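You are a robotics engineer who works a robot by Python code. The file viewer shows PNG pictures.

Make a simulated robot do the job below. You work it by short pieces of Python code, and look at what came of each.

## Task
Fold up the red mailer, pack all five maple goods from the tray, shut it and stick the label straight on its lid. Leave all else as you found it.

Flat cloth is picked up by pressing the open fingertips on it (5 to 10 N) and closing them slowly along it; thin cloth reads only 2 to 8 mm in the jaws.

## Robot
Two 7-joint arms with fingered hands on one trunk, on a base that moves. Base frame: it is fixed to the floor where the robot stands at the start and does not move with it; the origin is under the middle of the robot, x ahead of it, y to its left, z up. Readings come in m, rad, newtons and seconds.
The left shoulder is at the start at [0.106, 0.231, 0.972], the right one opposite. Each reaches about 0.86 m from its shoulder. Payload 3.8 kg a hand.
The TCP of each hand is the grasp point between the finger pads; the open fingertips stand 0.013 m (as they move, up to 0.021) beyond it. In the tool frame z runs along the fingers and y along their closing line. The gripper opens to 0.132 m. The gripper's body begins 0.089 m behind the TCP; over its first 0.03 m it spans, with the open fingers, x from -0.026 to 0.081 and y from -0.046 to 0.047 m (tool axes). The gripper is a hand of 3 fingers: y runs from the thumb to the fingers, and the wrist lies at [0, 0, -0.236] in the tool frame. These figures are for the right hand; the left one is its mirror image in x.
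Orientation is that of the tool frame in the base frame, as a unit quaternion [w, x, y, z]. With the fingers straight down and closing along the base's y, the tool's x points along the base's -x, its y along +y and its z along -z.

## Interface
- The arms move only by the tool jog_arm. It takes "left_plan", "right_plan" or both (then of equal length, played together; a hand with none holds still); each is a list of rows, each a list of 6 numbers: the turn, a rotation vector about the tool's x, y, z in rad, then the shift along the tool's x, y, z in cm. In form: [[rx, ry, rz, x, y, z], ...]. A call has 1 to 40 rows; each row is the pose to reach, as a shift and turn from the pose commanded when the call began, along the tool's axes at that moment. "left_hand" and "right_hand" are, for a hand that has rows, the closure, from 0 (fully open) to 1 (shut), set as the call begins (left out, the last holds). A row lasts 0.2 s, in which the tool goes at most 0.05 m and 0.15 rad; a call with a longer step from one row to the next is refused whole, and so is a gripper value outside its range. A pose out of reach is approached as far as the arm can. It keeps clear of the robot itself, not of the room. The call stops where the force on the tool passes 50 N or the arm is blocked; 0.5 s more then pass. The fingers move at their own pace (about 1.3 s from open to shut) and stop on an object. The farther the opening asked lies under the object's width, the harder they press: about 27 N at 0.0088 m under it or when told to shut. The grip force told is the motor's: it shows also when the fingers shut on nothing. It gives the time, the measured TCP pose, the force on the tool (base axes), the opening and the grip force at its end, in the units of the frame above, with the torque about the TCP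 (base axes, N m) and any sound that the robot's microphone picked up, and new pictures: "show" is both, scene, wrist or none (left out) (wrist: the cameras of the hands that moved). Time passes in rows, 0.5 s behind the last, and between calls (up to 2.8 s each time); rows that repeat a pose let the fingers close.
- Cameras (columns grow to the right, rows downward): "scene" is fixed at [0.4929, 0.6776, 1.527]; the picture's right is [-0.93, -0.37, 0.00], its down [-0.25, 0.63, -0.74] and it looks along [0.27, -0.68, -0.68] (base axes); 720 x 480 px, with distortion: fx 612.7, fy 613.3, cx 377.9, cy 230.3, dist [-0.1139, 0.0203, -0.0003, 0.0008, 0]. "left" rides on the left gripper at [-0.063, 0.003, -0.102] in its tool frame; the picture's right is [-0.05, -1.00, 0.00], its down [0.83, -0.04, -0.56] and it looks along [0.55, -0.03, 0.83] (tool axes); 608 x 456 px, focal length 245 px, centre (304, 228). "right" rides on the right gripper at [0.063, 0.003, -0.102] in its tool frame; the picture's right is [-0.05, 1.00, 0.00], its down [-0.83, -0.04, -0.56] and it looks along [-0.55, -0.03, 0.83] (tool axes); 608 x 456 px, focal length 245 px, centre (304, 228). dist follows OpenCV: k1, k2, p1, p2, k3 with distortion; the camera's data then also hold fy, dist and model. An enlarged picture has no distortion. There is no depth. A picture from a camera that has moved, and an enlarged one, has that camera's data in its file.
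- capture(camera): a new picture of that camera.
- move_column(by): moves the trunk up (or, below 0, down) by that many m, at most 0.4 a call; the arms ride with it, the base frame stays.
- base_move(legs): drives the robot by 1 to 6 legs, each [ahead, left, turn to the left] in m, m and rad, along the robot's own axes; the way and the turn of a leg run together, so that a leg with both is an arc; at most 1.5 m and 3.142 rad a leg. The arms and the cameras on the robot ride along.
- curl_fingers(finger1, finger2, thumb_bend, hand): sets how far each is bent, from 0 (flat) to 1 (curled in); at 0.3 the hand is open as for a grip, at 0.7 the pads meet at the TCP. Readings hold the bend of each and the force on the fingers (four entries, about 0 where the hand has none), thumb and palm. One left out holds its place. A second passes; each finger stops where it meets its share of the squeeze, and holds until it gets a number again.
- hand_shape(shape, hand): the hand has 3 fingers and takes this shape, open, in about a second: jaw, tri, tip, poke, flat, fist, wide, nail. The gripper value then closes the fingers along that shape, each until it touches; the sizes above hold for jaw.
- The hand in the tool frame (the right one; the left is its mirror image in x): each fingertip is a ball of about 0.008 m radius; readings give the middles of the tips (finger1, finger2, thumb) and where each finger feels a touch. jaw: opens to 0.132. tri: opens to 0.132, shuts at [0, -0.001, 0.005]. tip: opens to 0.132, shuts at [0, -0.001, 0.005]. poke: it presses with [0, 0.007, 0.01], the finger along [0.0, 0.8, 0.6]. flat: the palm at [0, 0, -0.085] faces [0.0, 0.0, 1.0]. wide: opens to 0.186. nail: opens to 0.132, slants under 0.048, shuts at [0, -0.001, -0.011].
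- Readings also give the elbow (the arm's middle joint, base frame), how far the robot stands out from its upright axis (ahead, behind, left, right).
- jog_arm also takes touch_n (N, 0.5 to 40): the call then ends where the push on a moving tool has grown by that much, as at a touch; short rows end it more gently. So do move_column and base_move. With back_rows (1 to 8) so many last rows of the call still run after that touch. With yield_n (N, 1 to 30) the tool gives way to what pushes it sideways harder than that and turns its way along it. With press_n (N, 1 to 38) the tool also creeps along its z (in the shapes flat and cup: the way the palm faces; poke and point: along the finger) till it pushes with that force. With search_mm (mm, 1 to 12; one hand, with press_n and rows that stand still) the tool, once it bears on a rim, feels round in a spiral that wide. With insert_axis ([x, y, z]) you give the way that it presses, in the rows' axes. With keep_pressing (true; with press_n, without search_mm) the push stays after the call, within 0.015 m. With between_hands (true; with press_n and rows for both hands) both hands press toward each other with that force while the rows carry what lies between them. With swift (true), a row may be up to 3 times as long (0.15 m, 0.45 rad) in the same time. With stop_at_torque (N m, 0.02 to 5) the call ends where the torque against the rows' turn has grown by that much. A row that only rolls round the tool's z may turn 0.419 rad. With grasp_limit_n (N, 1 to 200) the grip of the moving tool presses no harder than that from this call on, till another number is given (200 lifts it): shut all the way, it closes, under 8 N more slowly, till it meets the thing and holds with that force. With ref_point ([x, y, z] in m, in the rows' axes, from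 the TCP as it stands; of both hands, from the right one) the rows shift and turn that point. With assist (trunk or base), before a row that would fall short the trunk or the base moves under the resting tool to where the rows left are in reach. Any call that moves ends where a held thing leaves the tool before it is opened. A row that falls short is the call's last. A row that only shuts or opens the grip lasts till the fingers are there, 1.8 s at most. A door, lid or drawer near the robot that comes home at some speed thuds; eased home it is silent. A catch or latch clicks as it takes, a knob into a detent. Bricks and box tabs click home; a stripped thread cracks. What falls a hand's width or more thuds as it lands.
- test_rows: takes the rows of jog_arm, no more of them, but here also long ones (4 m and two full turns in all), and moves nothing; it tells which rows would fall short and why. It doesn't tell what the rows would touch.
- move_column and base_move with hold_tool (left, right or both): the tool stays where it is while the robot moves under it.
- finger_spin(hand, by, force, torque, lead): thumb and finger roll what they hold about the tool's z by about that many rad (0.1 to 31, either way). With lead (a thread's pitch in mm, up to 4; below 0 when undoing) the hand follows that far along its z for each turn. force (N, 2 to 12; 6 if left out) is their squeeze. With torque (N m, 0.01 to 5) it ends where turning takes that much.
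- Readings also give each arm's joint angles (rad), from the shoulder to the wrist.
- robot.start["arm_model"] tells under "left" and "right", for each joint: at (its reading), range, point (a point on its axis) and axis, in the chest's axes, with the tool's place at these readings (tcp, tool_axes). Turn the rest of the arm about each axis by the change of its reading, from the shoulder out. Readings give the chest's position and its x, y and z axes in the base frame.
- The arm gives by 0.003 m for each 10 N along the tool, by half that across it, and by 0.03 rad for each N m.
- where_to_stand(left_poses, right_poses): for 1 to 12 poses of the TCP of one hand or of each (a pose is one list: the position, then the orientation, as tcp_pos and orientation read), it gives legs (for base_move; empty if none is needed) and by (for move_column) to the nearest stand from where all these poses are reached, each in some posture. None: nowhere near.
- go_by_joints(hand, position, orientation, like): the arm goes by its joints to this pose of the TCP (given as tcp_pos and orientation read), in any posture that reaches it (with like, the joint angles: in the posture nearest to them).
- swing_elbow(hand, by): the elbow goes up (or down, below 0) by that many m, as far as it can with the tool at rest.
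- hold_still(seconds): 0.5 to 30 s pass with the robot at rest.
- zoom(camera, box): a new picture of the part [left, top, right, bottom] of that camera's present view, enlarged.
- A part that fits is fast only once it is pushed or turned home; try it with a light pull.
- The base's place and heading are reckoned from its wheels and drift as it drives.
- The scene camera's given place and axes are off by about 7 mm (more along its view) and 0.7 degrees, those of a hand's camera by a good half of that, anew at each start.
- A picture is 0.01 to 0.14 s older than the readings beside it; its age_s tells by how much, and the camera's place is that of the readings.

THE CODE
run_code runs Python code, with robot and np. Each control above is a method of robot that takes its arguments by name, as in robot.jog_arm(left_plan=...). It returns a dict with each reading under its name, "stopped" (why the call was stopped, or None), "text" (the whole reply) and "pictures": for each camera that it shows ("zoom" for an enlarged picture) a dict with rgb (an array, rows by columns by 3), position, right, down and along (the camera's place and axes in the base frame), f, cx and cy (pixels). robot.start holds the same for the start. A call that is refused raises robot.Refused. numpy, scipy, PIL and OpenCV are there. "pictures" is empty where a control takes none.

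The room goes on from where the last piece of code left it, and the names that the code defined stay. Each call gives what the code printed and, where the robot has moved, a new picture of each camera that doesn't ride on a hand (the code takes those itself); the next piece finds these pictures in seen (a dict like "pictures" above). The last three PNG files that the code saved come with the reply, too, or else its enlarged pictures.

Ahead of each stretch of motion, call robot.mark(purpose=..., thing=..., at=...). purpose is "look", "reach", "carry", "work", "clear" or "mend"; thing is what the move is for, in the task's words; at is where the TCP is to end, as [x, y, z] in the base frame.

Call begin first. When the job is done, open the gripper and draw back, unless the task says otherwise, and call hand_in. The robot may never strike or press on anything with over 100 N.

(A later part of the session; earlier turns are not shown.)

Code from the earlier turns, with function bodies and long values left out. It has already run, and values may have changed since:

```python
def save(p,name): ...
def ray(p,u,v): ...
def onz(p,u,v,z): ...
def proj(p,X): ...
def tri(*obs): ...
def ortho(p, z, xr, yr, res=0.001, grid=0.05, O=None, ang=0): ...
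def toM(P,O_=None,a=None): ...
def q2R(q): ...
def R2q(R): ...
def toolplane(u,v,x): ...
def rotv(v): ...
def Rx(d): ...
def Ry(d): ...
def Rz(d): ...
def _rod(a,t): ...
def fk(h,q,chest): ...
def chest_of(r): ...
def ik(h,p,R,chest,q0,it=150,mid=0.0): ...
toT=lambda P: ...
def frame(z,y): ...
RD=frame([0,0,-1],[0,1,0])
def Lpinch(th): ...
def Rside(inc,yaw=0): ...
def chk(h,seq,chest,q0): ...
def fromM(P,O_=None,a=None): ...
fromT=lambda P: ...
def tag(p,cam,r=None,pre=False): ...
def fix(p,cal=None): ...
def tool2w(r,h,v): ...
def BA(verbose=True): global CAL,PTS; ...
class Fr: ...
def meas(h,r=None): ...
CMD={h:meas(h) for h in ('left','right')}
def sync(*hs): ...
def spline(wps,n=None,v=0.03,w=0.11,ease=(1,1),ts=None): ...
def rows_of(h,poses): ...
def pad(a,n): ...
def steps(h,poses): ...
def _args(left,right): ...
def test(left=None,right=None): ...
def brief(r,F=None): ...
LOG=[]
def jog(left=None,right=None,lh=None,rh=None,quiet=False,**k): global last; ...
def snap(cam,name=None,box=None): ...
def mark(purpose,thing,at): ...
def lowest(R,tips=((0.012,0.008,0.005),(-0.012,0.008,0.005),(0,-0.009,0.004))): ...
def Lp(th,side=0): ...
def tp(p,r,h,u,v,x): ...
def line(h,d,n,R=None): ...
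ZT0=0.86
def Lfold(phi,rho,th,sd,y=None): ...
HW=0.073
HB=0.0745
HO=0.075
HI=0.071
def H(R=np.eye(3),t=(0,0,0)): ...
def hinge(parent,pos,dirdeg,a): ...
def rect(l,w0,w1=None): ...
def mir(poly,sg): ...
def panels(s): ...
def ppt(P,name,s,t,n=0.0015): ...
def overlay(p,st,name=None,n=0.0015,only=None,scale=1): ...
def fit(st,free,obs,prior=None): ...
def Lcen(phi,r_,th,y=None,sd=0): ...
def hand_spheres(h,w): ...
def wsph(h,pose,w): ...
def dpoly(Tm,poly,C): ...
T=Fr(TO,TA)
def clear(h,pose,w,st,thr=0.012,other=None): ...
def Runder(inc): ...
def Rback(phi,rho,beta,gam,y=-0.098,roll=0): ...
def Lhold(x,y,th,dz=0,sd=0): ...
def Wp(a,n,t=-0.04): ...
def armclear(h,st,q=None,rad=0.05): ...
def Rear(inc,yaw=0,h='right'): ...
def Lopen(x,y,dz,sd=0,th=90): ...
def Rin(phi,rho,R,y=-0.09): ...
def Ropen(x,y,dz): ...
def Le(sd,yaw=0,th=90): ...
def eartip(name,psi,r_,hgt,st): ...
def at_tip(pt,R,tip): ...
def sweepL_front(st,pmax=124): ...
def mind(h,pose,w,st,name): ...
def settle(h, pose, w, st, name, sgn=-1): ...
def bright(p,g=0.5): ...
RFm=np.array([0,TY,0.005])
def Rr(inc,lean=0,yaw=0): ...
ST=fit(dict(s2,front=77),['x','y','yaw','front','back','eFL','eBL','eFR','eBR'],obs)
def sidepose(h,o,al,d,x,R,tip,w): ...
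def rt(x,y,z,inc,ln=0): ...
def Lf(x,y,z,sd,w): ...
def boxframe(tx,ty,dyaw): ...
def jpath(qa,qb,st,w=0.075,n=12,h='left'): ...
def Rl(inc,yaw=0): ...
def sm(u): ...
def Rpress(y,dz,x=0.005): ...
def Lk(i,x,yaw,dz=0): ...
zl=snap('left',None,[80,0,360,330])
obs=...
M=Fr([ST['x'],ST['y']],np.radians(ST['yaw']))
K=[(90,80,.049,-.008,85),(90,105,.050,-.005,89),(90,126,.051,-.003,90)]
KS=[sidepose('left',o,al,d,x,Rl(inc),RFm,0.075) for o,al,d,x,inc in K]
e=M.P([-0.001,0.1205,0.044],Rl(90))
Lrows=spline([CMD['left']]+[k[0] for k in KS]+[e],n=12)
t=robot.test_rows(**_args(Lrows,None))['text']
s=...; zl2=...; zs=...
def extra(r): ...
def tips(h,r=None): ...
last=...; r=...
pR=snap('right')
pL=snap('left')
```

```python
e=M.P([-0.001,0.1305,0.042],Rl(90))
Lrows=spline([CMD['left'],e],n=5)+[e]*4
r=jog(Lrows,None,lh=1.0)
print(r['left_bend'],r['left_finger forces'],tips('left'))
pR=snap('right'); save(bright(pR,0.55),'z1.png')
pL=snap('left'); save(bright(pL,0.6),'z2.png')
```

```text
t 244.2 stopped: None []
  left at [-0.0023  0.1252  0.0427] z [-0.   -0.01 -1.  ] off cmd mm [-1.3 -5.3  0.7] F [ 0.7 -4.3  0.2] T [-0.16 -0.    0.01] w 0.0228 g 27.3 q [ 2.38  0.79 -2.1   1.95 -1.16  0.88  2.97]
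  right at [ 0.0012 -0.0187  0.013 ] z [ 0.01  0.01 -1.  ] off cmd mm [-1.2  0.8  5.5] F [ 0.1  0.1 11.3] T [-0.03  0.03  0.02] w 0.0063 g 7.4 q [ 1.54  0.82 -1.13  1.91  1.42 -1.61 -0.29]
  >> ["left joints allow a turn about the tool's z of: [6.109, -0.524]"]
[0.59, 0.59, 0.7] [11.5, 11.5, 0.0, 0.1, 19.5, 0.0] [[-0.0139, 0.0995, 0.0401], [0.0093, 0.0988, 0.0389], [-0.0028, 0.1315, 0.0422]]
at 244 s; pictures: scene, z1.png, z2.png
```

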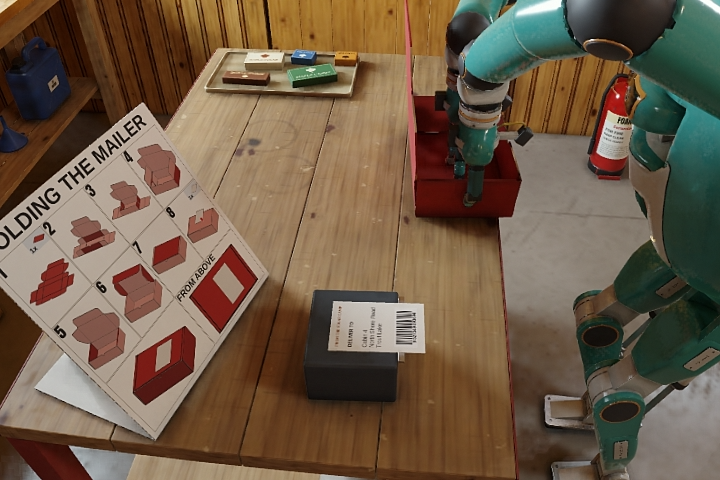

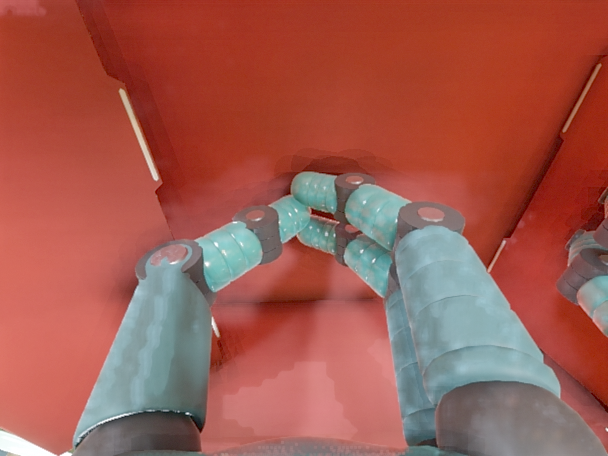

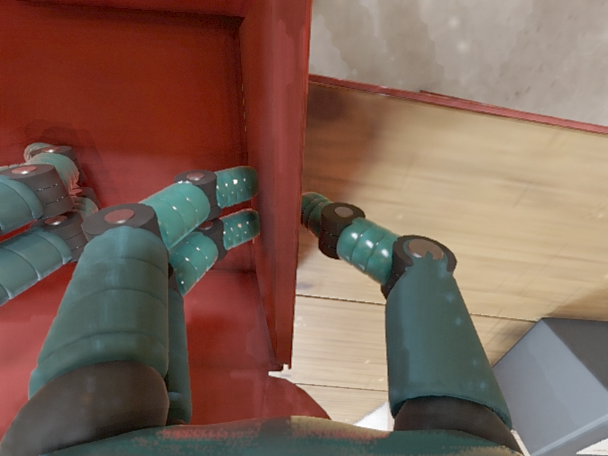

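```python
za=snap('right',None,[520,45,608,145]); save(bright(za,0.5),'z1.png')
zb=snap('right',None,[455,215,535,305]); save(bright(zb,0.5),'z2.png')
zc=snap('scene',None,[404,168,434,192]); save(bright(zc,0.55),'z3.png')
q=fix(pR)
for z in (0.003,0.005):
    print(z,[np.round(M.inv(onz(q,*uv,ZT0+z)),4) for uv in ((600,58),(561,131),(504,237),(487,270))])
```

```text
0.003 [array([-0.0568,  0.0951,  0.003 ]), array([-0.0302,  0.095 ,  0.003 ]), array([0.0283, 0.0945, 0.003 ]), array([0.0545, 0.0948, 0.003 ])]
0.005 [array([-0.0568,  0.093 ,  0.005 ]), array([-0.0307,  0.0929,  0.005 ]), array([0.0267, 0.0925, 0.005 ]), array([0.0524, 0.0928, 0.005 ])]
at 244 s; pictures: z1.png, z2.png, z3.png
```

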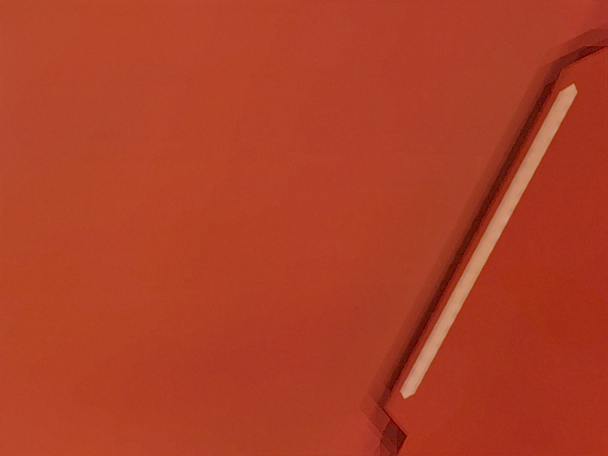

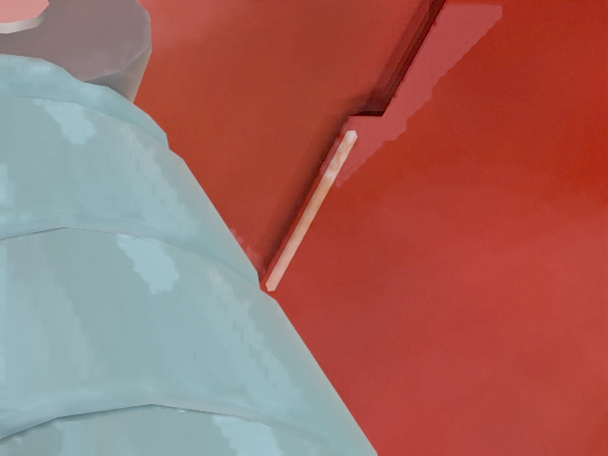

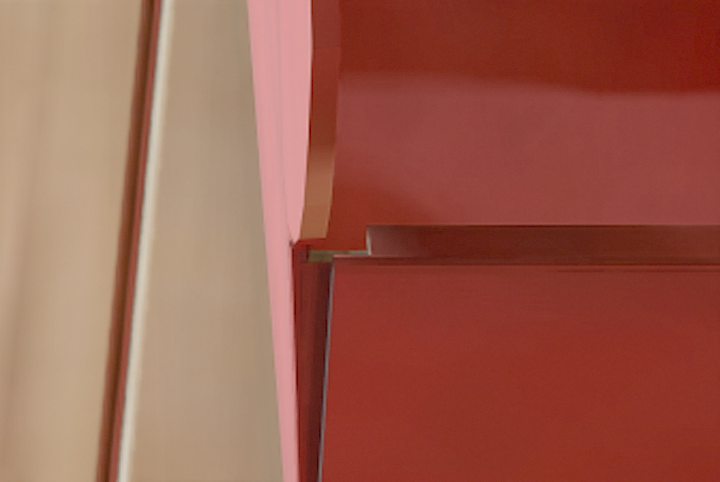

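```python
def rock(h,deg,piv,n,base=None,shift=(0,0,0)):
    p,R=CMD[h] if base is None else base; c=M.p(piv); out=[]
    for k in range(1,n+1):
        Q=M.R@Rx(deg*k/n)@M.R.T; out.append((c+Q@(p-c)+M.R@np.array(shift)*k/n,Q@R))
    return out
Lb=CMD['left']
Lrows=rock('left',-15,[0,0.129,0.042],6); Lrows+= [Lrows[-1]]*2
print(np.round(M.R.T@Lrows[-1][1][:,2],2),np.round(M.inv(Lrows[-1][0]),4))
t=robot.test_rows(**_args(Lrows,None))['text']; print(t[:60])
if t.startswith('every'):
    r=jog(Lrows,None)
    print(r['left_bend'],r['left_finger forces'],tips('left'))
    pR=snap('right'); save(bright(pR,0.55),'z1.png')
    pL=snap('left'); save(bright(pL,0.6),'z2.png')
```

```text
[ 0.   -0.26 -0.97] [-0.001   0.1304  0.0416]
every row is in reach
left fingertips at the last pose, as n
t 246.3 stopped: None []
  left at [-0.0015  0.1309  0.041 ] z [-0.   -0.25 -0.97] off cmd mm [-0.5  0.5 -0.6] F [ 0.7  1.1 -0.1] T [ 0.1  -0.02 -0.01] w 0.0198 g 27.1 q [ 2.3   0.98 -2.09  2.05 -1.21  0.69  2.89]
  right at [ 0.0013 -0.0185  0.0135] z [ 0.01  0.01 -1.  ] off cmd mm [-1.2  1.   6. ] F [-0.6  0.6 13.4] T [ 0.02 -0.01 -0.01] w 0.0063 g 8.4 q [ 1.54  0.82 -1.13  1.91  1.42 -1.61 -0.29]
  >> ["left joints allow a turn about the tool's z of: [5.934, -0.698]"]
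[0.6, 0.6, 0.72] [9.4, 9.2, 0.0, 0.1, 19.9, 0.0] [[-0.0135, 0.1055, 0.0423], [0.0101, 0.1053, 0.0426], [-0.0017, 0.1338, 0.0401]]
at 247 s; pictures: scene, z1.png, z2.png
```

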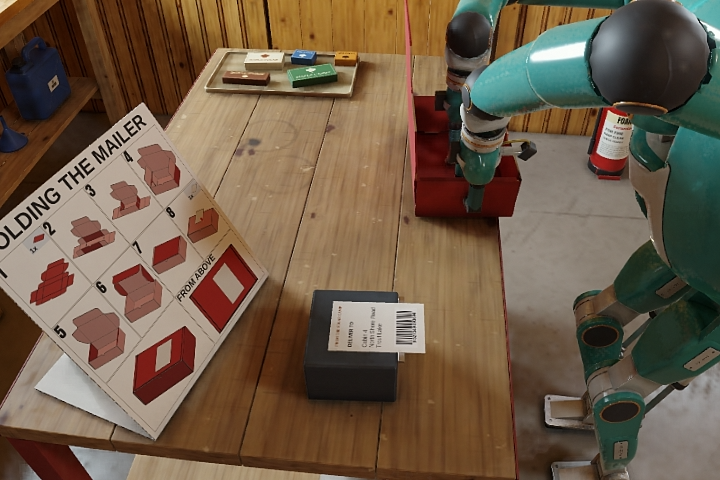

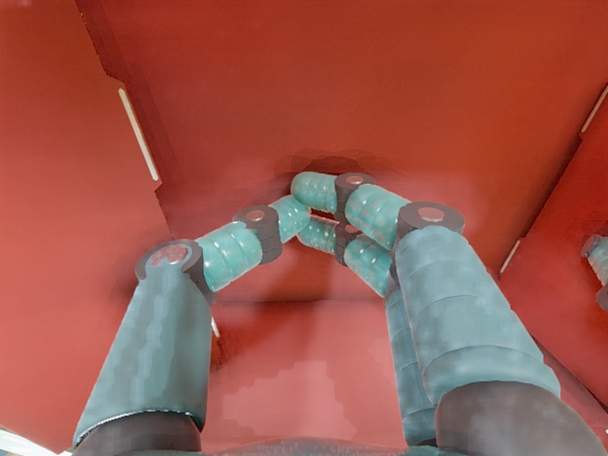

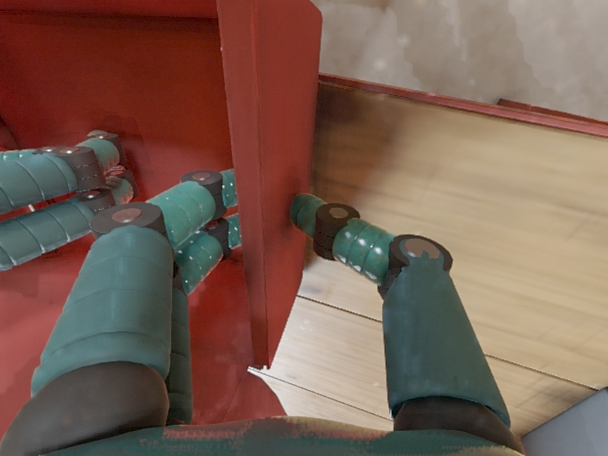

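```python
zb=snap('right',None,[470,210,560,300]); save(bright(zb,0.5),'z2.png')
za=snap('right',None,[545,60,608,160]); save(bright(za,0.5),'z1.png')
zc=snap('scene',None,[400,150,540,230]); overlay(bright(zc,0.55),dict(ST,oL=90,sL=85,iL=85),'z3.png',n=-0.0015,only=['oL','sL','front','base'])
pR=snap('right'); q=fix(pR)
for z in (0.003,0.005):
    print(z,[np.round(M.inv(onz(q,*uv,ZT0+z)),4) for uv in ((580,135),(521,237),(499,273))])
```

```text
0.003 [array([-0.0279,  0.1051,  0.003 ]), array([0.0291, 0.105 , 0.003 ]), array([0.0581, 0.1042, 0.003 ])]
0.005 [array([-0.0285,  0.1028,  0.005 ]), array([0.0275, 0.1028, 0.005 ]), array([0.056, 0.102, 0.005])]
at 249 s; pictures: z2.png, z1.png, z3.png
```

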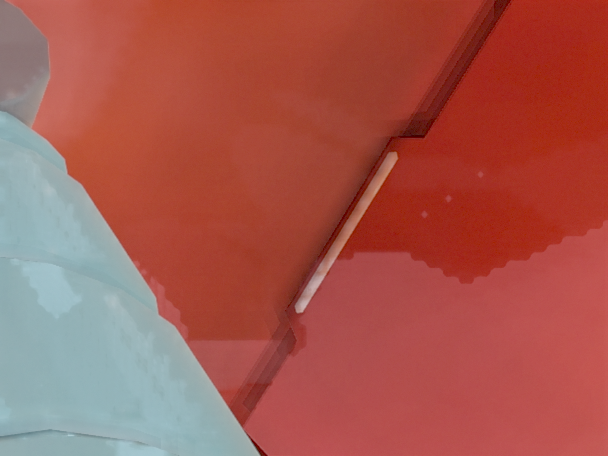

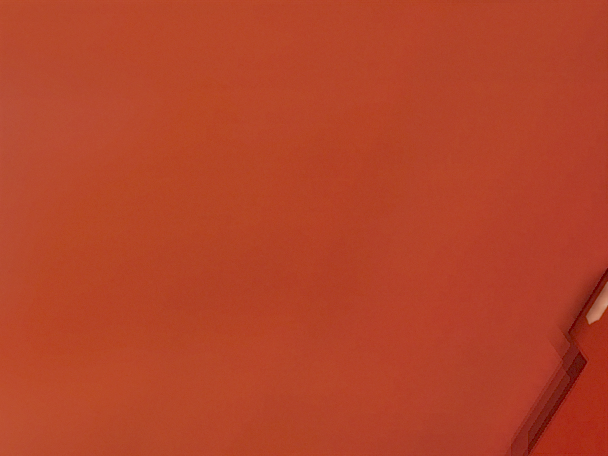

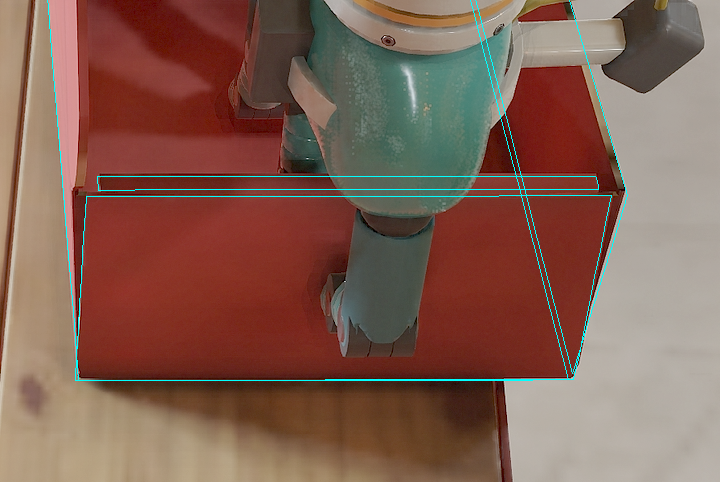

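```python
Lrows=rock('left',-10,[0,0.126,0.041],4,shift=(0,0.003,0.0)); Lrows+= [Lrows[-1]]*2
r=jog(Lrows,None)
print(r['left_bend'],r['left_finger forces'],tips('left'))
pR=snap('right'); save(bright(pR,0.55),'z1.png')
zb=snap('right',None,[470,210,560,300]); save(bright(zb,0.5),'z2.png')
zc=snap('scene',None,[400,150,540,230]); overlay(bright(zc,0.55),dict(ST,oL=90,sL=85,iL=85),'z3.png',n=-0.0015,only=['oL','sL','front','base'])
```

```text
t 250.4 stopped: None []
  left at [-0.0019  0.1314  0.0402] z [-0.   -0.41 -0.91] off cmd mm [-0.9 -2.1 -0.6] F [-0.4 -0.4 -1. ] T [ 0.24  0.01 -0.02] w 0.0125 g 27.0 q [ 2.21  1.11 -2.06  2.09 -1.22  0.57  2.79]
  right at [ 0.002  -0.0192  0.0147] z [ 0.01  0.01 -1.  ] off cmd mm [-0.5  0.3  7.2] F [-0.9  0.8 13.5] T [-0.04  0.03 -0.04] w 0.0064 g 7.9 q [ 1.54  0.82 -1.13  1.91  1.43 -1.61 -0.29]
  >> ["left joints allow a turn about the tool's z of: [5.76, -1.047]"]
[0.62, 0.62, 0.74] [12.0, 11.9, 0.0, 0.0, 23.3, 0.0] [[-0.0145, 0.1107, 0.0444], [0.0101, 0.11, 0.0446], [-0.0022, 0.1298, 0.0405]]
at 250 s; pictures: scene, z1.png, z2.png, z3.png
```

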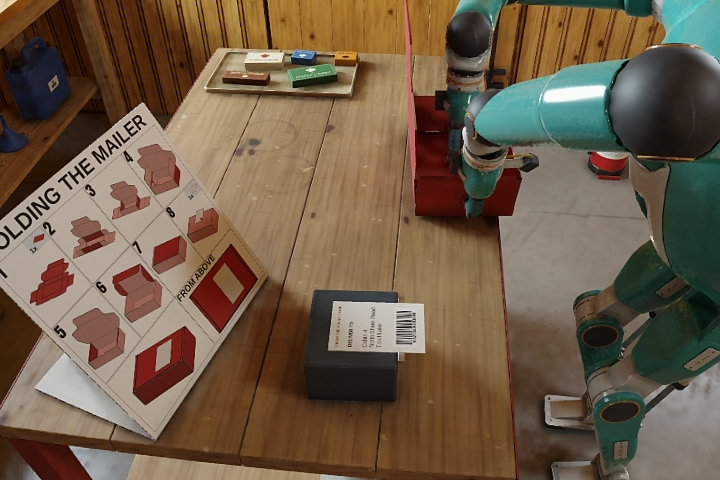

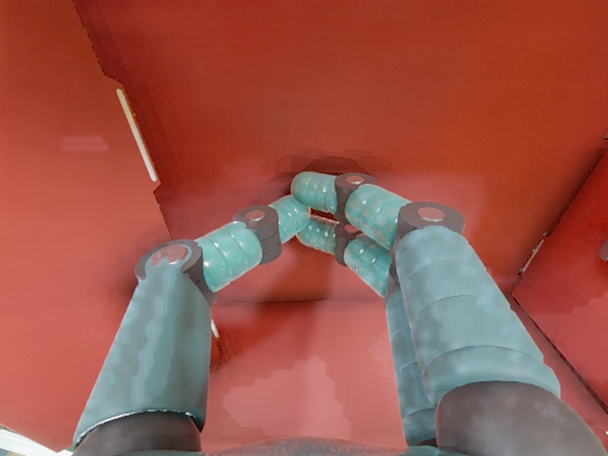

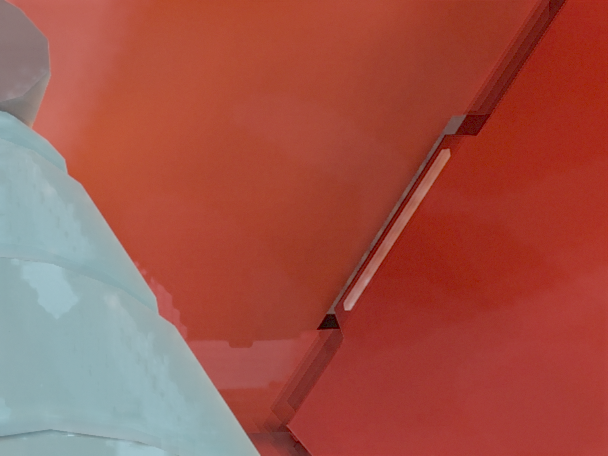

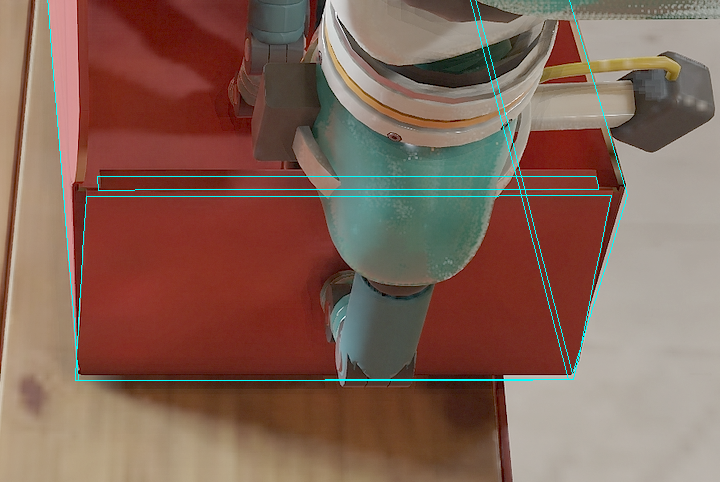

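```python
Lrows=rock('left',27,[0,0.122,0.042],8,shift=(0,-0.001,-0.003)); Lrows+= [Lrows[-1]]*1
t=robot.test_rows(**_args(Lrows,None))['text']; print(t[:60])
if t.startswith('every'):
    r=jog(Lrows,None)
    print(r['left_bend'],r['left_finger forces'],tips('left'))
    zb=snap('right',None,[470,210,560,300]); save(bright(zb,0.5),'z2.png')
    zc=snap('scene',None,[400,150,540,230]); overlay(bright(zc,0.55),dict(ST,oL=90,sL=85,iL=85),'z3.png',n=-0.0015,only=['oL','sL','front','base'])
```

```text
every row is in reach
left fingertips at the last pose, as n
t 253.0 stopped: None []
  left at [-0.0008  0.131   0.0442] z [ 0.    0.03 -1.  ] off cmd mm [ 0.2 -0.8  1. ] F [-1.6 -2.3  0.4] T [-0.06 -0.04 -0.02] w 0.0103 g 26.7 q [ 2.38  0.77 -2.1   1.93 -1.15  0.93  2.97]
  right at [ 0.0015 -0.0185  0.014 ] z [ 0.01  0.01 -1.  ] off cmd mm [-0.9  1.   6.5] F [1.4 0.2 9.9] T [-0.04  0.03 -0.03] w 0.0063 g 7.8 q [ 1.54  0.82 -1.14  1.91  1.42 -1.61 -0.29]
  >> ["left joints allow a turn about the tool's z of: [6.109, -0.524]"]
[0.63, 0.63, 0.7] [11.4, 11.4, 0.0, 0.1, 20.9, 0.1] [[-0.0122, 0.1109, 0.0393], [0.0107, 0.1107, 0.0399], [-0.0002, 0.1325, 0.0421]]
at 253 s; pictures: scene, z2.png, z3.png
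```

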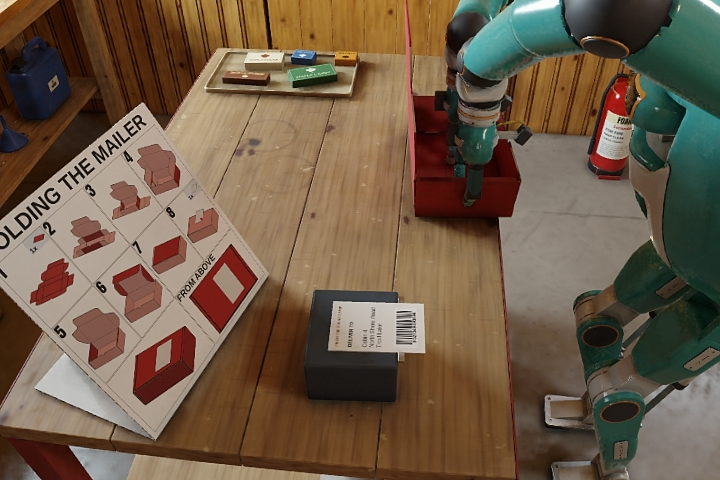

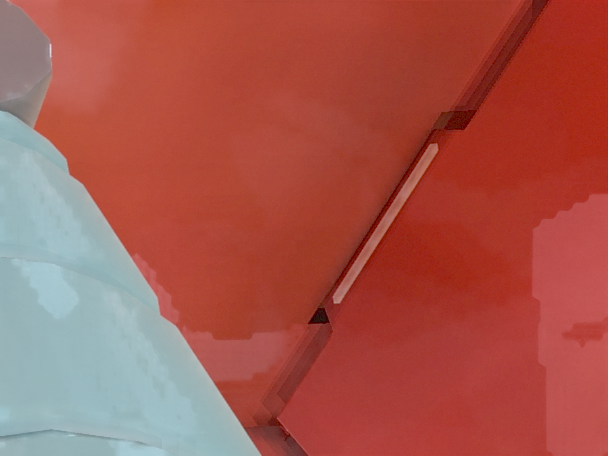

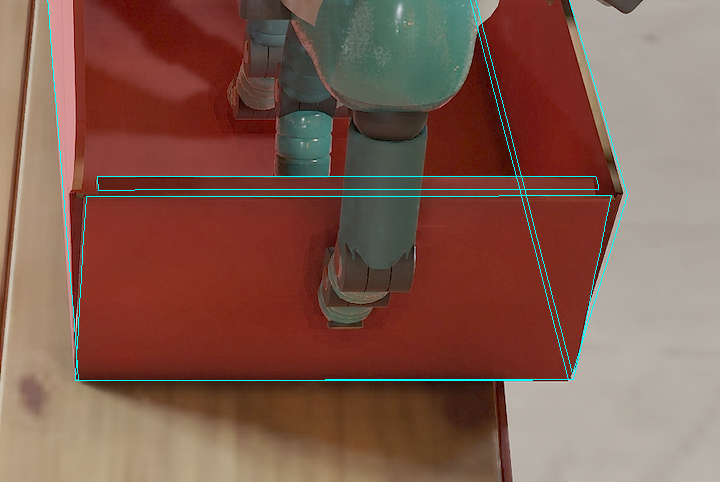

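```python
Lrows=line('left',M.R@np.array([0,-0.001,-0.013]),6); Lrows+=[Lrows[-1]]
r=jog(Lrows,None)
print(r['left_bend'],r['left_finger forces'],tips('left'))
zb=snap('right',None,[470,210,560,300]); save(bright(zb,0.5),'z2.png')
zc=snap('scene',None,[400,150,540,230]); overlay(bright(zc,0.55),dict(ST,oL=90,sL=85,iL=85),'z3.png',n=-0.0015,only=['oL','sL','front','base'])
```

```text
t 254.5 stopped: None [('heard', 'click, click')]
  left at [-0.0019  0.13    0.0419] z [ 0.01  0.03 -1.  ] off cmd mm [-0.9 -0.8 11.7] F [-2.8  4.2 27.4] T [-0.33 -0.02 -0.06] w 0.0114 g 27.2 q [ 2.37  0.77 -2.1   1.93 -1.17  0.92  2.98]
  right at [ 0.0014 -0.0185  0.0139] z [ 0.01  0.01 -1.  ] off cmd mm [-1.   1.1  6.4] F [ 4.5  0.4 11.5] T [-0.07 -0.02  0.04] w 0.0063 g 7.7 q [ 1.54  0.82 -1.14  1.9   1.42 -1.61 -0.29]
  >> ["left joints allow a turn about the tool's z of: [6.109, -0.349]", 'heard: click, click']
[0.64, 0.63, 0.71] [13.3, 13.0, 0.0, 0.0, 31.6, 0.1] [[-0.0132, 0.1099, 0.0371], [0.0097, 0.1097, 0.0379], [-0.0019, 0.1296, 0.0397]]
at 255 s; pictures: scene, z2.png, z3.png
```

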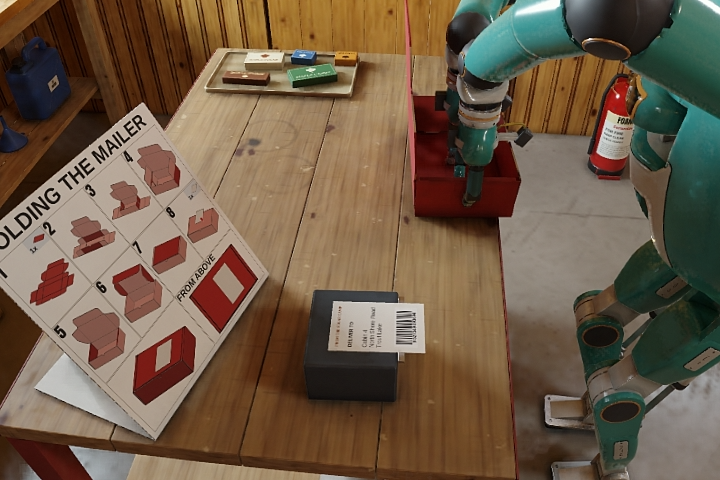

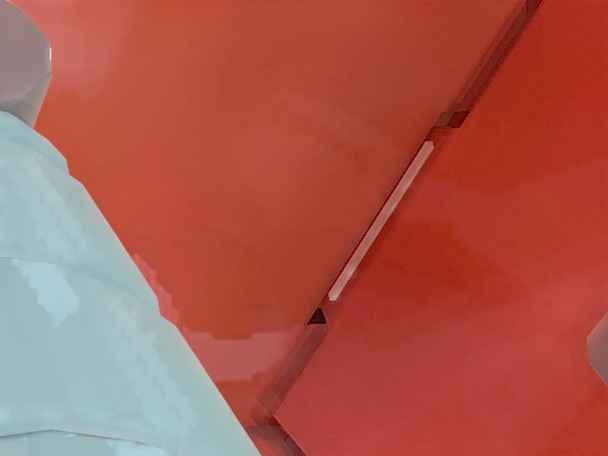

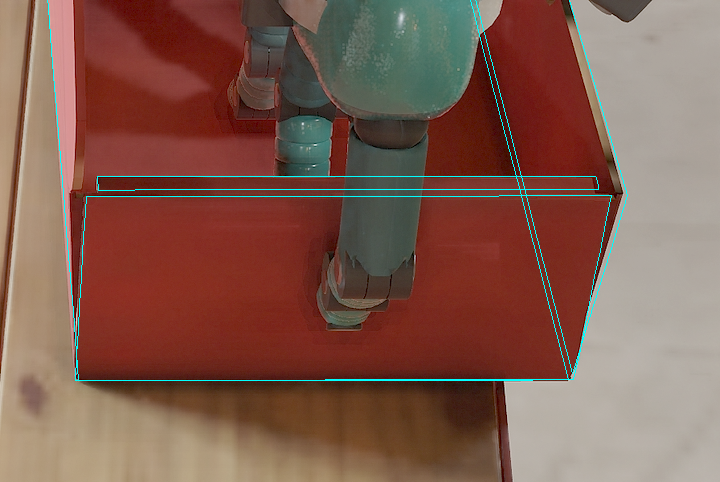

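```python
ST.update(oL=90,sL=95,iL=85,front=87.5,eFL=90,eBL=90)
ST['x']+=0.0005
r0=CMD['right']; w=0.035
wps=[r0,M.P([0.002,-0.016,0.045],RD),M.P([0.001,-0.035,0.092],RD),M.P([0,-0.08,0.110],RD),M.P([-0.001,-0.116,0.100],RD),M.P([-0.001,-0.120,0.072],RD),M.P([-0.001,-0.1205,0.040],RD)]
Rrows=spline(wps,n=15,ts=[2,2.2,2,2,2,3.5])
Lrows=pad(line('left',np.array([0,0,0.006]),3),15)
for x in Rrows: print(np.round(M.inv(x[0]),3),clear('right',x,w,ST,0.005,other=(meas('left'),0.01)))
t=robot.test_rows(**_args(Lrows,Rrows))['text']; print(t[:60])
if t.startswith('every'):
    mark('mend','mailer right inner wall',Rrows[-1][0])
    r=jog(Lrows,Rrows,rh=1-w/0.132)
    print(r['right_bend'],r['right_finger forces'],tips('right'))
    pR=snap('right'); save(bright(pR,0.6),'z1.png')
    pL=snap('left'); save(bright(pL,0.6),'z2.png')
```

```text
[ 0.002 -0.018  0.015] [('base', 'f1_tip', -1), ('iR', 'th_m', -2), ('table', 'f1_tip', 2)]
[ 0.002 -0.016  0.028] []
[ 0.002 -0.016  0.047] []
[ 0.002 -0.023  0.072] []
[ 0.001 -0.036  0.093] []
[ 0.    -0.061  0.106] []
[-0.    -0.086  0.11 ] []
[-0.001 -0.11   0.104] []
[-0.001 -0.118  0.094] []
[-0.001 -0.12   0.077] [('iR', 'f1_tip', 3)]
[-0.001 -0.12   0.064] [('iR', 'f1_tip', -8)]
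[-0.001 -0.12   0.053] [('iR', 'f1_d', -8)]
[-0.001 -0.12   0.046] [('iR', 'f1_d', -9)]
[-0.001 -0.12   0.042] [('iR', 'f1_d', -9)]
[-0.001 -0.121  0.04 ] [('iR', 'f1_d', -9)]
every row is in reach
left fingertips at the last pose, as n
t 258.7 stopped: None []
  left at [-0.001   0.1309  0.0427] z [ 0.    0.03 -1.  ] off cmd mm [0.  0.1 6.5] F [-2.8  2.4 13.3] T [-0.2   0.02 -0.01] w 0.0112 g 27.2 q [ 2.37  0.77 -2.1   1.93 -1.16  0.92  2.98]
  right at [-0.0026 -0.1203  0.0412] z [ 0.    0.01 -1.  ] off cmd mm [-1.6  0.2  1.2] F [-0.6  1.7 -0.5] T [0.04 0.01 0.02] w 0.0347 g 0.0 q [ 1.45  1.11 -1.02  2.    1.51 -1.62 -0.46]
  >> ["left joints allow a turn about the tool's z of: [6.109, -0.524]", "right joints allow a turn about the tool's z of: [3.491, -2.443]"]
[0.59, 0.59, 0.6] [0.7, 0.7, 0.0, 0.0, 0.0, 0.0] [[-0.0143, -0.0943, 0.0361], [0.0094, -0.0952, 0.0357], [-0.0021, -0.1461, 0.0369]]
at 259 s; pictures: scene, z1.png, z2.png
```

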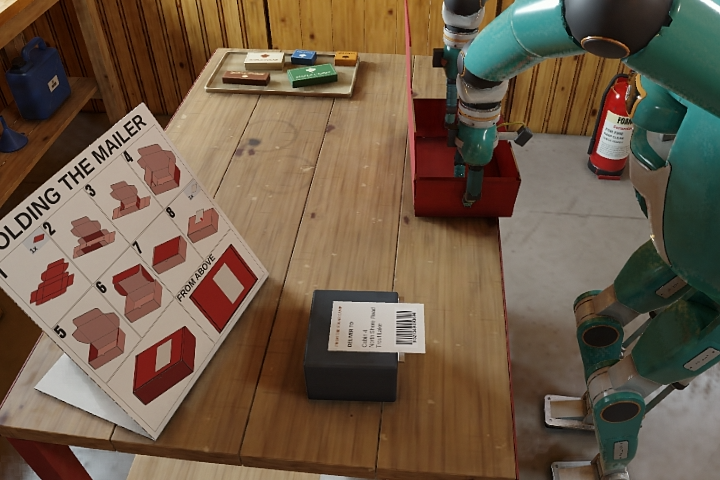

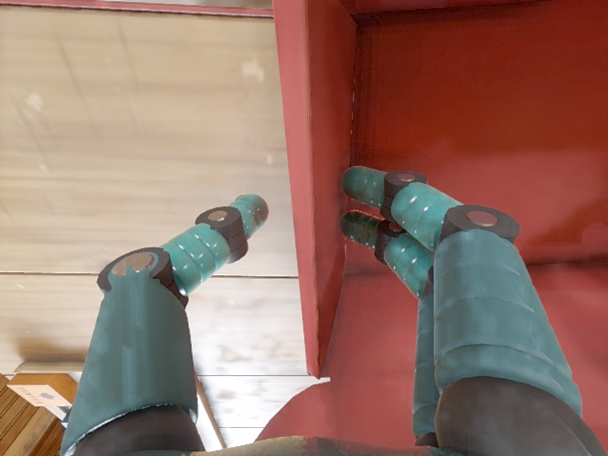

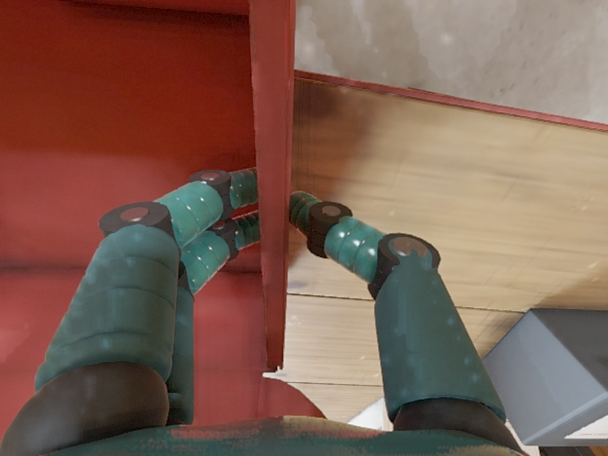

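```python
e=M.P([-0.001,-0.1275,0.040],RD)
Rrows=[CMD['right']]*2+spline([CMD['right'],e],n=4)+[e]*2
mark('mend','mailer right inner wall tabs',e[0]+[0,0,-0.005])
r=jog(None,Rrows,rh=1.0)
tp_=tips('right'); gap=(tp_[0][1]+tp_[1][1])/2-tp_[2][1]
print(r['right_bend'],r['right_finger forces'],tp_,gap)
if gap<0.0245:
    Rrows=line('right',M.R@np.array([0,0,-0.014]),6); Rrows+=[Rrows[-1]]
    r=jog(None,Rrows)
    print(r['right_bend'],r['right_finger forces'],tips('right'))
pR=snap('right'); save(bright(pR,0.6),'z1.png')
zs2=snap('scene',None,[405,85,525,165]); save(bright(zs2,0.6),'z2.png')
```

```text
t 262.1 stopped: None []
  left at [-0.0009  0.131   0.0426] z [ 0.    0.03 -1.  ] off cmd mm [0.1 0.2 6.4] F [-1.5  1.9 13.2] T [-0.19  0.    0.  ] w 0.0114 g 26.7 q [ 2.37  0.77 -2.1   1.93 -1.16  0.92  2.98]
  right at [-0.0021 -0.1273  0.0405] z [ 0.    0.01 -1.  ] off cmd mm [-1.1  0.2  0.5] F [-0.2  2.2  0. ] T [0.04 0.02 0.01] w 0.0116 g 26.9 q [ 1.44  1.12 -1.02  2.    1.52 -1.61 -0.48]
  >> ["right joints allow a turn about the tool's z of: [3.491, -2.443]"]
[0.65, 0.65, 0.73] [10.3, 11.3, 0.0, 0.1, 19.5, 0.1] [[-0.0141, -0.1095, 0.0364], [0.0099, -0.1094, 0.0366], [-0.002, -0.1297, 0.0379]] 0.020250000000000018
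t 263.6 stopped: None []
  left at [-0.001   0.1305  0.0426] z [ 0.01  0.03 -1.  ] off cmd mm [-0.  -0.3  6.4] F [ 0.7  0.7 12.4] T [-0.2   0.    0.03] w 0.0114 g 27.3 q [ 2.36  0.77 -2.1   1.92 -1.16  0.92  2.98]
  right at [-0.003  -0.1281  0.0355] z [ 0.01  0.02 -1.  ] off cmd mm [-2.  -0.6  9.5] F [-4.8 -0.4 20.2] T [0.21 0.02 0.06] w 0.013 g 26.8 q [ 1.43  1.12 -1.02  2.    1.5  -1.6  -0.48]
  >> ["right joints allow a turn about the tool's z of: [3.491, -2.443]"]
[0.65, 0.65, 0.74] [12.7, 13.5, 0.0, 0.0, 27.3, 0.1] [[-0.0157, -0.1099, 0.0328], [0.0089, -0.1106, 0.0325], [-0.0036, -0.1306, 0.0341]]
at 264 s; pictures: scene, z1.png, z2.png
```

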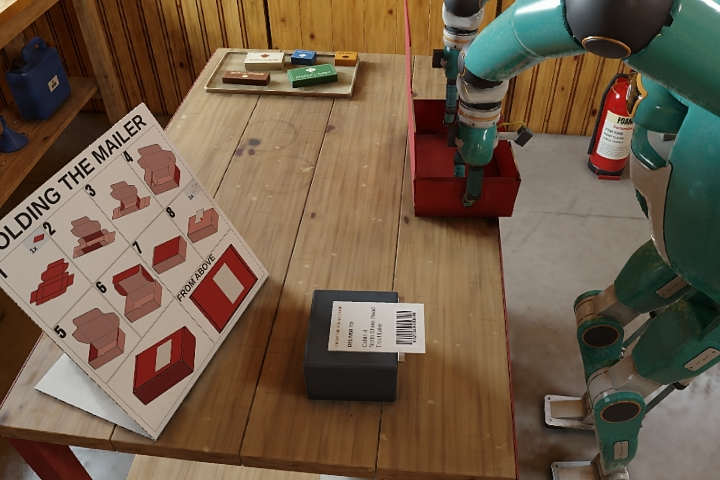

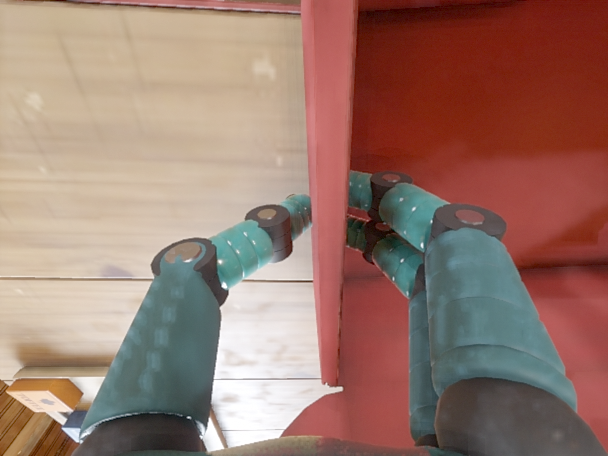

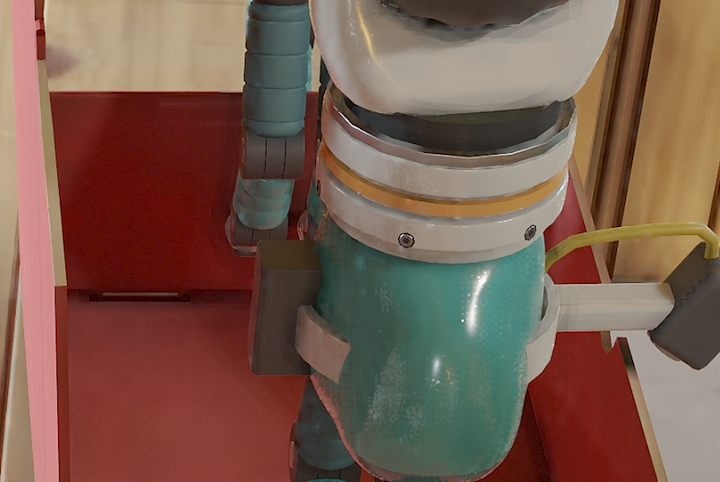

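```python
Rrows=line('right',M.R@np.array([-0.001,0,-0.007]),4); Rrows+=[Rrows[-1]]
r=jog(None,Rrows)
print(r['right_bend'],r['right_finger forces'],tips('right'))
zs2=snap('scene',None,[410,118,450,148]); save(bright(zs2,0.55),'z2.png')
```

```text
t 264.7 stopped: None []
  left at [-0.001   0.1305  0.0426] z [ 0.01  0.03 -1.  ] off cmd mm [-0.  -0.3  6.4] F [ 0.7  0.8 12.6] T [-0.2   0.04 -0.01] w 0.0114 g 27.1 q [ 2.36  0.77 -2.1   1.92 -1.16  0.92  2.98]
  right at [-0.0015 -0.1273  0.0345] z [ 0.02  0.02 -1.  ] off cmd mm [ 0.5  0.2 15.5] F [-4.1 -4.2 28.1] T [0.29 0.05 0.03] w 0.0131 g 26.9 q [ 1.42  1.13 -1.02  2.    1.5  -1.59 -0.48]
  >> ["right joints allow a turn about the tool's z of: [3.491, -2.443]"]
[0.65, 0.65, 0.74] [12.5, 13.7, 0.1, 0.0, 30.1, 0.1] [[-0.0142, -0.1091, 0.0318], [0.0104, -0.1098, 0.0317], [-0.0021, -0.1298, 0.0331]]
at 265 s; pictures: scene, z2.png
```

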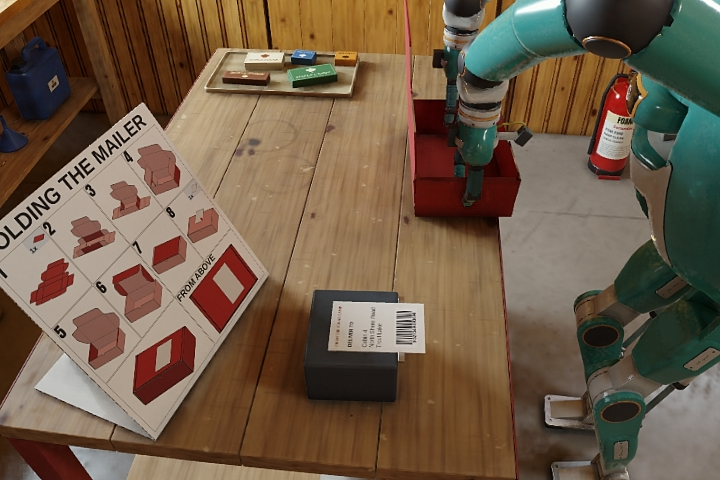

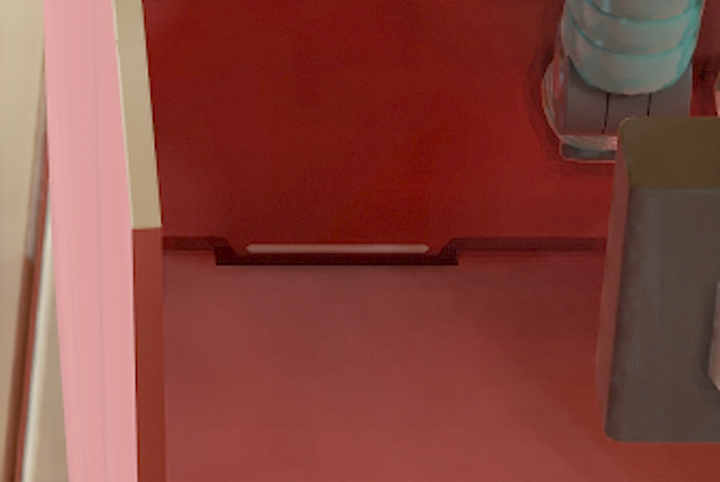

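```python
Rb=CMD['right']
Rrows=rock('right',-14,[0,-0.121,0.017],6); Rrows+=[Rrows[-1]]
print(np.round(M.R.T@Rrows[-1][1][:,2],2),np.round(M.inv(Rrows[-1][0]),4),np.round(M.inv(Rb[0]),4))
t=robot.test_rows(**_args(None,Rrows))['text']; print(t[:160])
if t.startswith('every'):
    r=jog(None,Rrows)
    print(r['right_bend'],r['right_finger forces'],tips('right'))
    zs2=snap('scene',None,[410,118,450,148]); save(bright(zs2,0.55),'z2.png')
```

```text
[ 0.   -0.24 -0.97] [-0.002  -0.1268  0.0205] [-0.002  -0.1275  0.019 ]
every row is in reach
right fingertips at the last pose, as now bent (base frame): [[0.698, -0.309, 0.874], [0.721, -0.3, 0.874], [0.716, -0.323, 0.881]]
t 266.6 stopped: None []
  left at [-0.001   0.1306  0.0426] z [ 0.01  0.03 -1.  ] off cmd mm [ 0.  -0.2  6.4] F [ 2.1 -0.9 10. ] T [-0.16 -0.07  0.01] w 0.0114 g 26.6 q [ 2.36  0.77 -2.1   1.92 -1.16  0.92  2.98]
  right at [-0.0014 -0.1263  0.0354] z [ 0.02 -0.22 -0.97] off cmd mm [ 0.6  0.5 14.9] F [-3.8 -1.2 28.7] T [ 0.3  -0.01  0.04] w 0.0131 g 27.0 q [ 1.54  0.99 -1.13  1.97  1.4  -1.8  -0.35]
  >> ["right joints allow a turn about the tool's z of: [3.316, -2.618]"]
[0.66, 0.66, 0.73] [13.1, 14.9, 0.0, 0.0, 28.4, 0.1] [[-0.0136, -0.11, 0.0295], [0.0102, -0.11, 0.0292], [-0.0012, -0.1304, 0.035]]
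at 267 s; pictures: scene, z2.png
```

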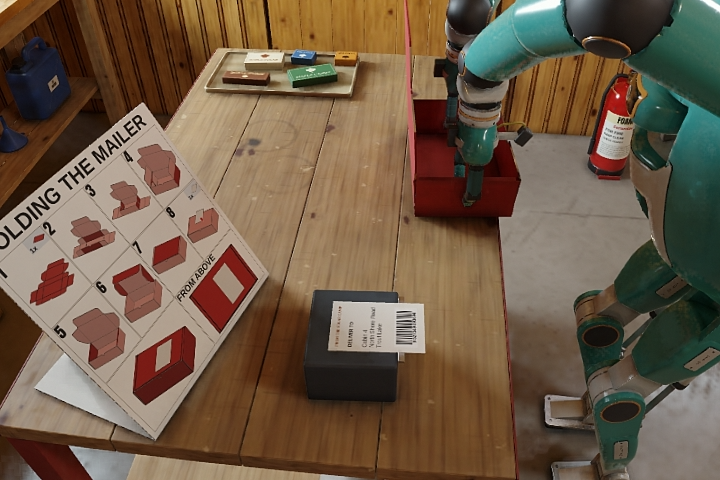

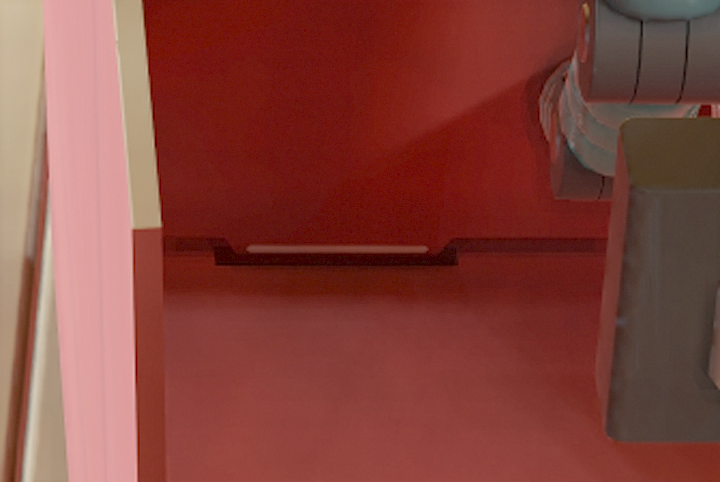

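```python
S_,N_=hand_spheres('right',0.005)
for s_,n in zip(S_,N_):
    if n.startswith(('f1','th','cam','box')): print(n,np.round(s_,4))
print(last['right_fingertips'],last['right_touch'])
```

```text
f1_p [ 0.012   0.029  -0.091   0.0115]
f1_p [ 0.012   0.0312 -0.0787  0.0114]
f1_p [ 0.012   0.0334 -0.0665  0.0113]
f1_p [ 0.012   0.0356 -0.0542  0.0113]
f1_m [ 0.012   0.0378 -0.042   0.0112]
f1_m [ 0.012   0.0347 -0.0347  0.0108]
f1_m [ 0.012   0.0317 -0.0275  0.0104]
f1_m [ 0.012   0.0287 -0.0202  0.0099]
f1_d [ 0.012   0.0256 -0.0129  0.0095]
f1_d [ 0.012   0.0219 -0.0086  0.0091]
f1_d [ 0.012   0.0181 -0.0042  0.0088]
f1_d [0.012  0.0143 0.0001 0.0084]
f1_tip [0.012  0.0105 0.0045 0.008 ]
th_p [ 0.     -0.029  -0.091   0.0115]
th_p [ 0.     -0.0312 -0.0787  0.0114]
th_p [ 0.     -0.0334 -0.0665  0.0113]
th_p [ 0.     -0.0356 -0.0542  0.0113]
th_m [ 0.     -0.0378 -0.042   0.0112]
th_m [ 0.     -0.0347 -0.0347  0.0108]
th_m [ 0.     -0.0317 -0.0275  0.0104]
th_m [ 0.     -0.0287 -0.0202  0.0099]
th_d [ 0.     -0.0256 -0.0129  0.0095]
th_d [ 0.     -0.0219 -0.0086  0.0091]
th_d [ 0.     -0.0181 -0.0042  0.0088]
th_d [ 0.     -0.0143  0.0001  0.0084]
th_tip [ 0.     -0.0105  0.0045  0.008 ]
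cam [ 0.066  0.    -0.11   0.018]
cam [ 0.068  0.    -0.125  0.018]
cam [ 0.043  0.    -0.12   0.01 ]
cam [ 0.05   0.    -0.14   0.008]
box [-0.036  0.    -0.11   0.016]
box [-0.036  0.    -0.125  0.016]
[[0.0122, 0.0172, 0.0019], [-0.0115, 0.0173, 0.0026], [-0.0002, -0.0039, 0.0013]] [[0.0122, 0.0114, 0.0035], [-0.0106, 0.0115, 0.0032], [-0.0001, 0.002, 0.001]]
at 267 s; pictures: none, as the robot has not moved
```

```python
ST.update(oR=90,sR=80,iR=100)
pm,Rm=meas('right')
wL=0.11; tipT=np.array([0,-(wL/2+0.008),0.0045])
def Lth(x,y,z,sd,yaw=0,th=90): return at_tip(M.p([x,y,z]),Rz(yaw)@Lp(th,sd),tipT)
for tilt in (0,6,12):
    rr=rock('right',14+tilt,[0,-0.121,0.033],1,base=(pm,CMD['right'][1]))[0]
    for sd in (25,35,45):
        for x in (-0.05,-0.058):
            for yaw in (0,20):
                ps=Lth(x,-0.119,0.0885,sd,yaw)
                print(tilt,sd,x,yaw,[c for c in clear('left',ps,wL,ST,0.012,other=(rr,0.012)) if c[1]!='th_tip' or c[0]=='HAND'])
```

```text
0 25 -0.05 0 [('HAND', 'th_m', 'cam', 4)]
0 25 -0.05 20 [('HAND', 'th_m', 'cam', -1)]
0 25 -0.058 0 [('HAND', 'th_m', 'cam', 2)]
0 25 -0.058 20 [('HAND', 'th_m', 'cam', -1)]
0 35 -0.05 0 [('HAND', 'th_m', 'cam', 12)]
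0 35 -0.05 20 [('HAND', 'th_m', 'cam', 7)]
0 35 -0.058 0 [('HAND', 'th_m', 'cam', 10)]
0 35 -0.058 20 [('HAND', 'th_m', 'cam', 7)]
0 45 -0.05 0 [('HAND', 'th_m', 'f1_p', 17)]
0 45 -0.05 20 [('HAND', 'th_m', 'cam', 14)]
0 45 -0.058 0 [('HAND', 'th_m', 'cam', 17)]
0 45 -0.058 20 [('HAND', 'th_m', 'cam', 15)]
6 25 -0.05 0 [('HAND', 'th_m', 'cam', 14)]
6 25 -0.05 20 [('HAND', 'th_m', 'cam', 9)]
6 25 -0.058 0 [('HAND', 'th_m', 'cam', 12)]
6 25 -0.058 20 [('HAND', 'th_m', 'cam', 9)]
6 35 -0.05 0 [('HAND', 'th_d', 'f1_p', 17)]
6 35 -0.05 20 [('HAND', 'th_m', 'cam', 17)]
6 35 -0.058 0 [('HAND', 'th_m', 'cam', 19)]
6 35 -0.058 20 [('HAND', 'th_m', 'cam', 17)]
6 45 -0.05 0 [('HAND', 'th_d', 'f1_p', 16)]
6 45 -0.05 20 [('HAND', 'th_d', 'f1_p', 21)]
6 45 -0.058 0 [('HAND', 'th_d', 'f1_p', 24)]
6 45 -0.058 20 [('HAND', 'th_m', 'cam', 23)]
12 25 -0.05 0 [('HAND', 'th_d', 'f1_p', 16)]
12 25 -0.05 20 [('HAND', 'th_d', 'f1_p', 19)]
12 25 -0.058 0 [('HAND', 'th_m', 'cam', 22)]
12 25 -0.058 20 [('HAND', 'th_m', 'cam', 19)]
12 35 -0.05 0 [('HAND', 'th_d', 'f1_p', 16)]
12 35 -0.05 20 [('HAND', 'th_d', 'f1_p', 20)]
12 35 -0.058 0 [('HAND', 'th_d', 'f1_p', 24)]
12 35 -0.058 20 []
12 45 -0.05 0 [('HAND', 'th_d', 'f1_p', 16)]
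12 45 -0.05 20 [('HAND', 'th_d', 'f1_p', 21)]
12 45 -0.058 0 [('HAND', 'th_d', 'f1_p', 24)]
12 45 -0.058 20 []
at 267 s; pictures: none, as the robot has not moved
```

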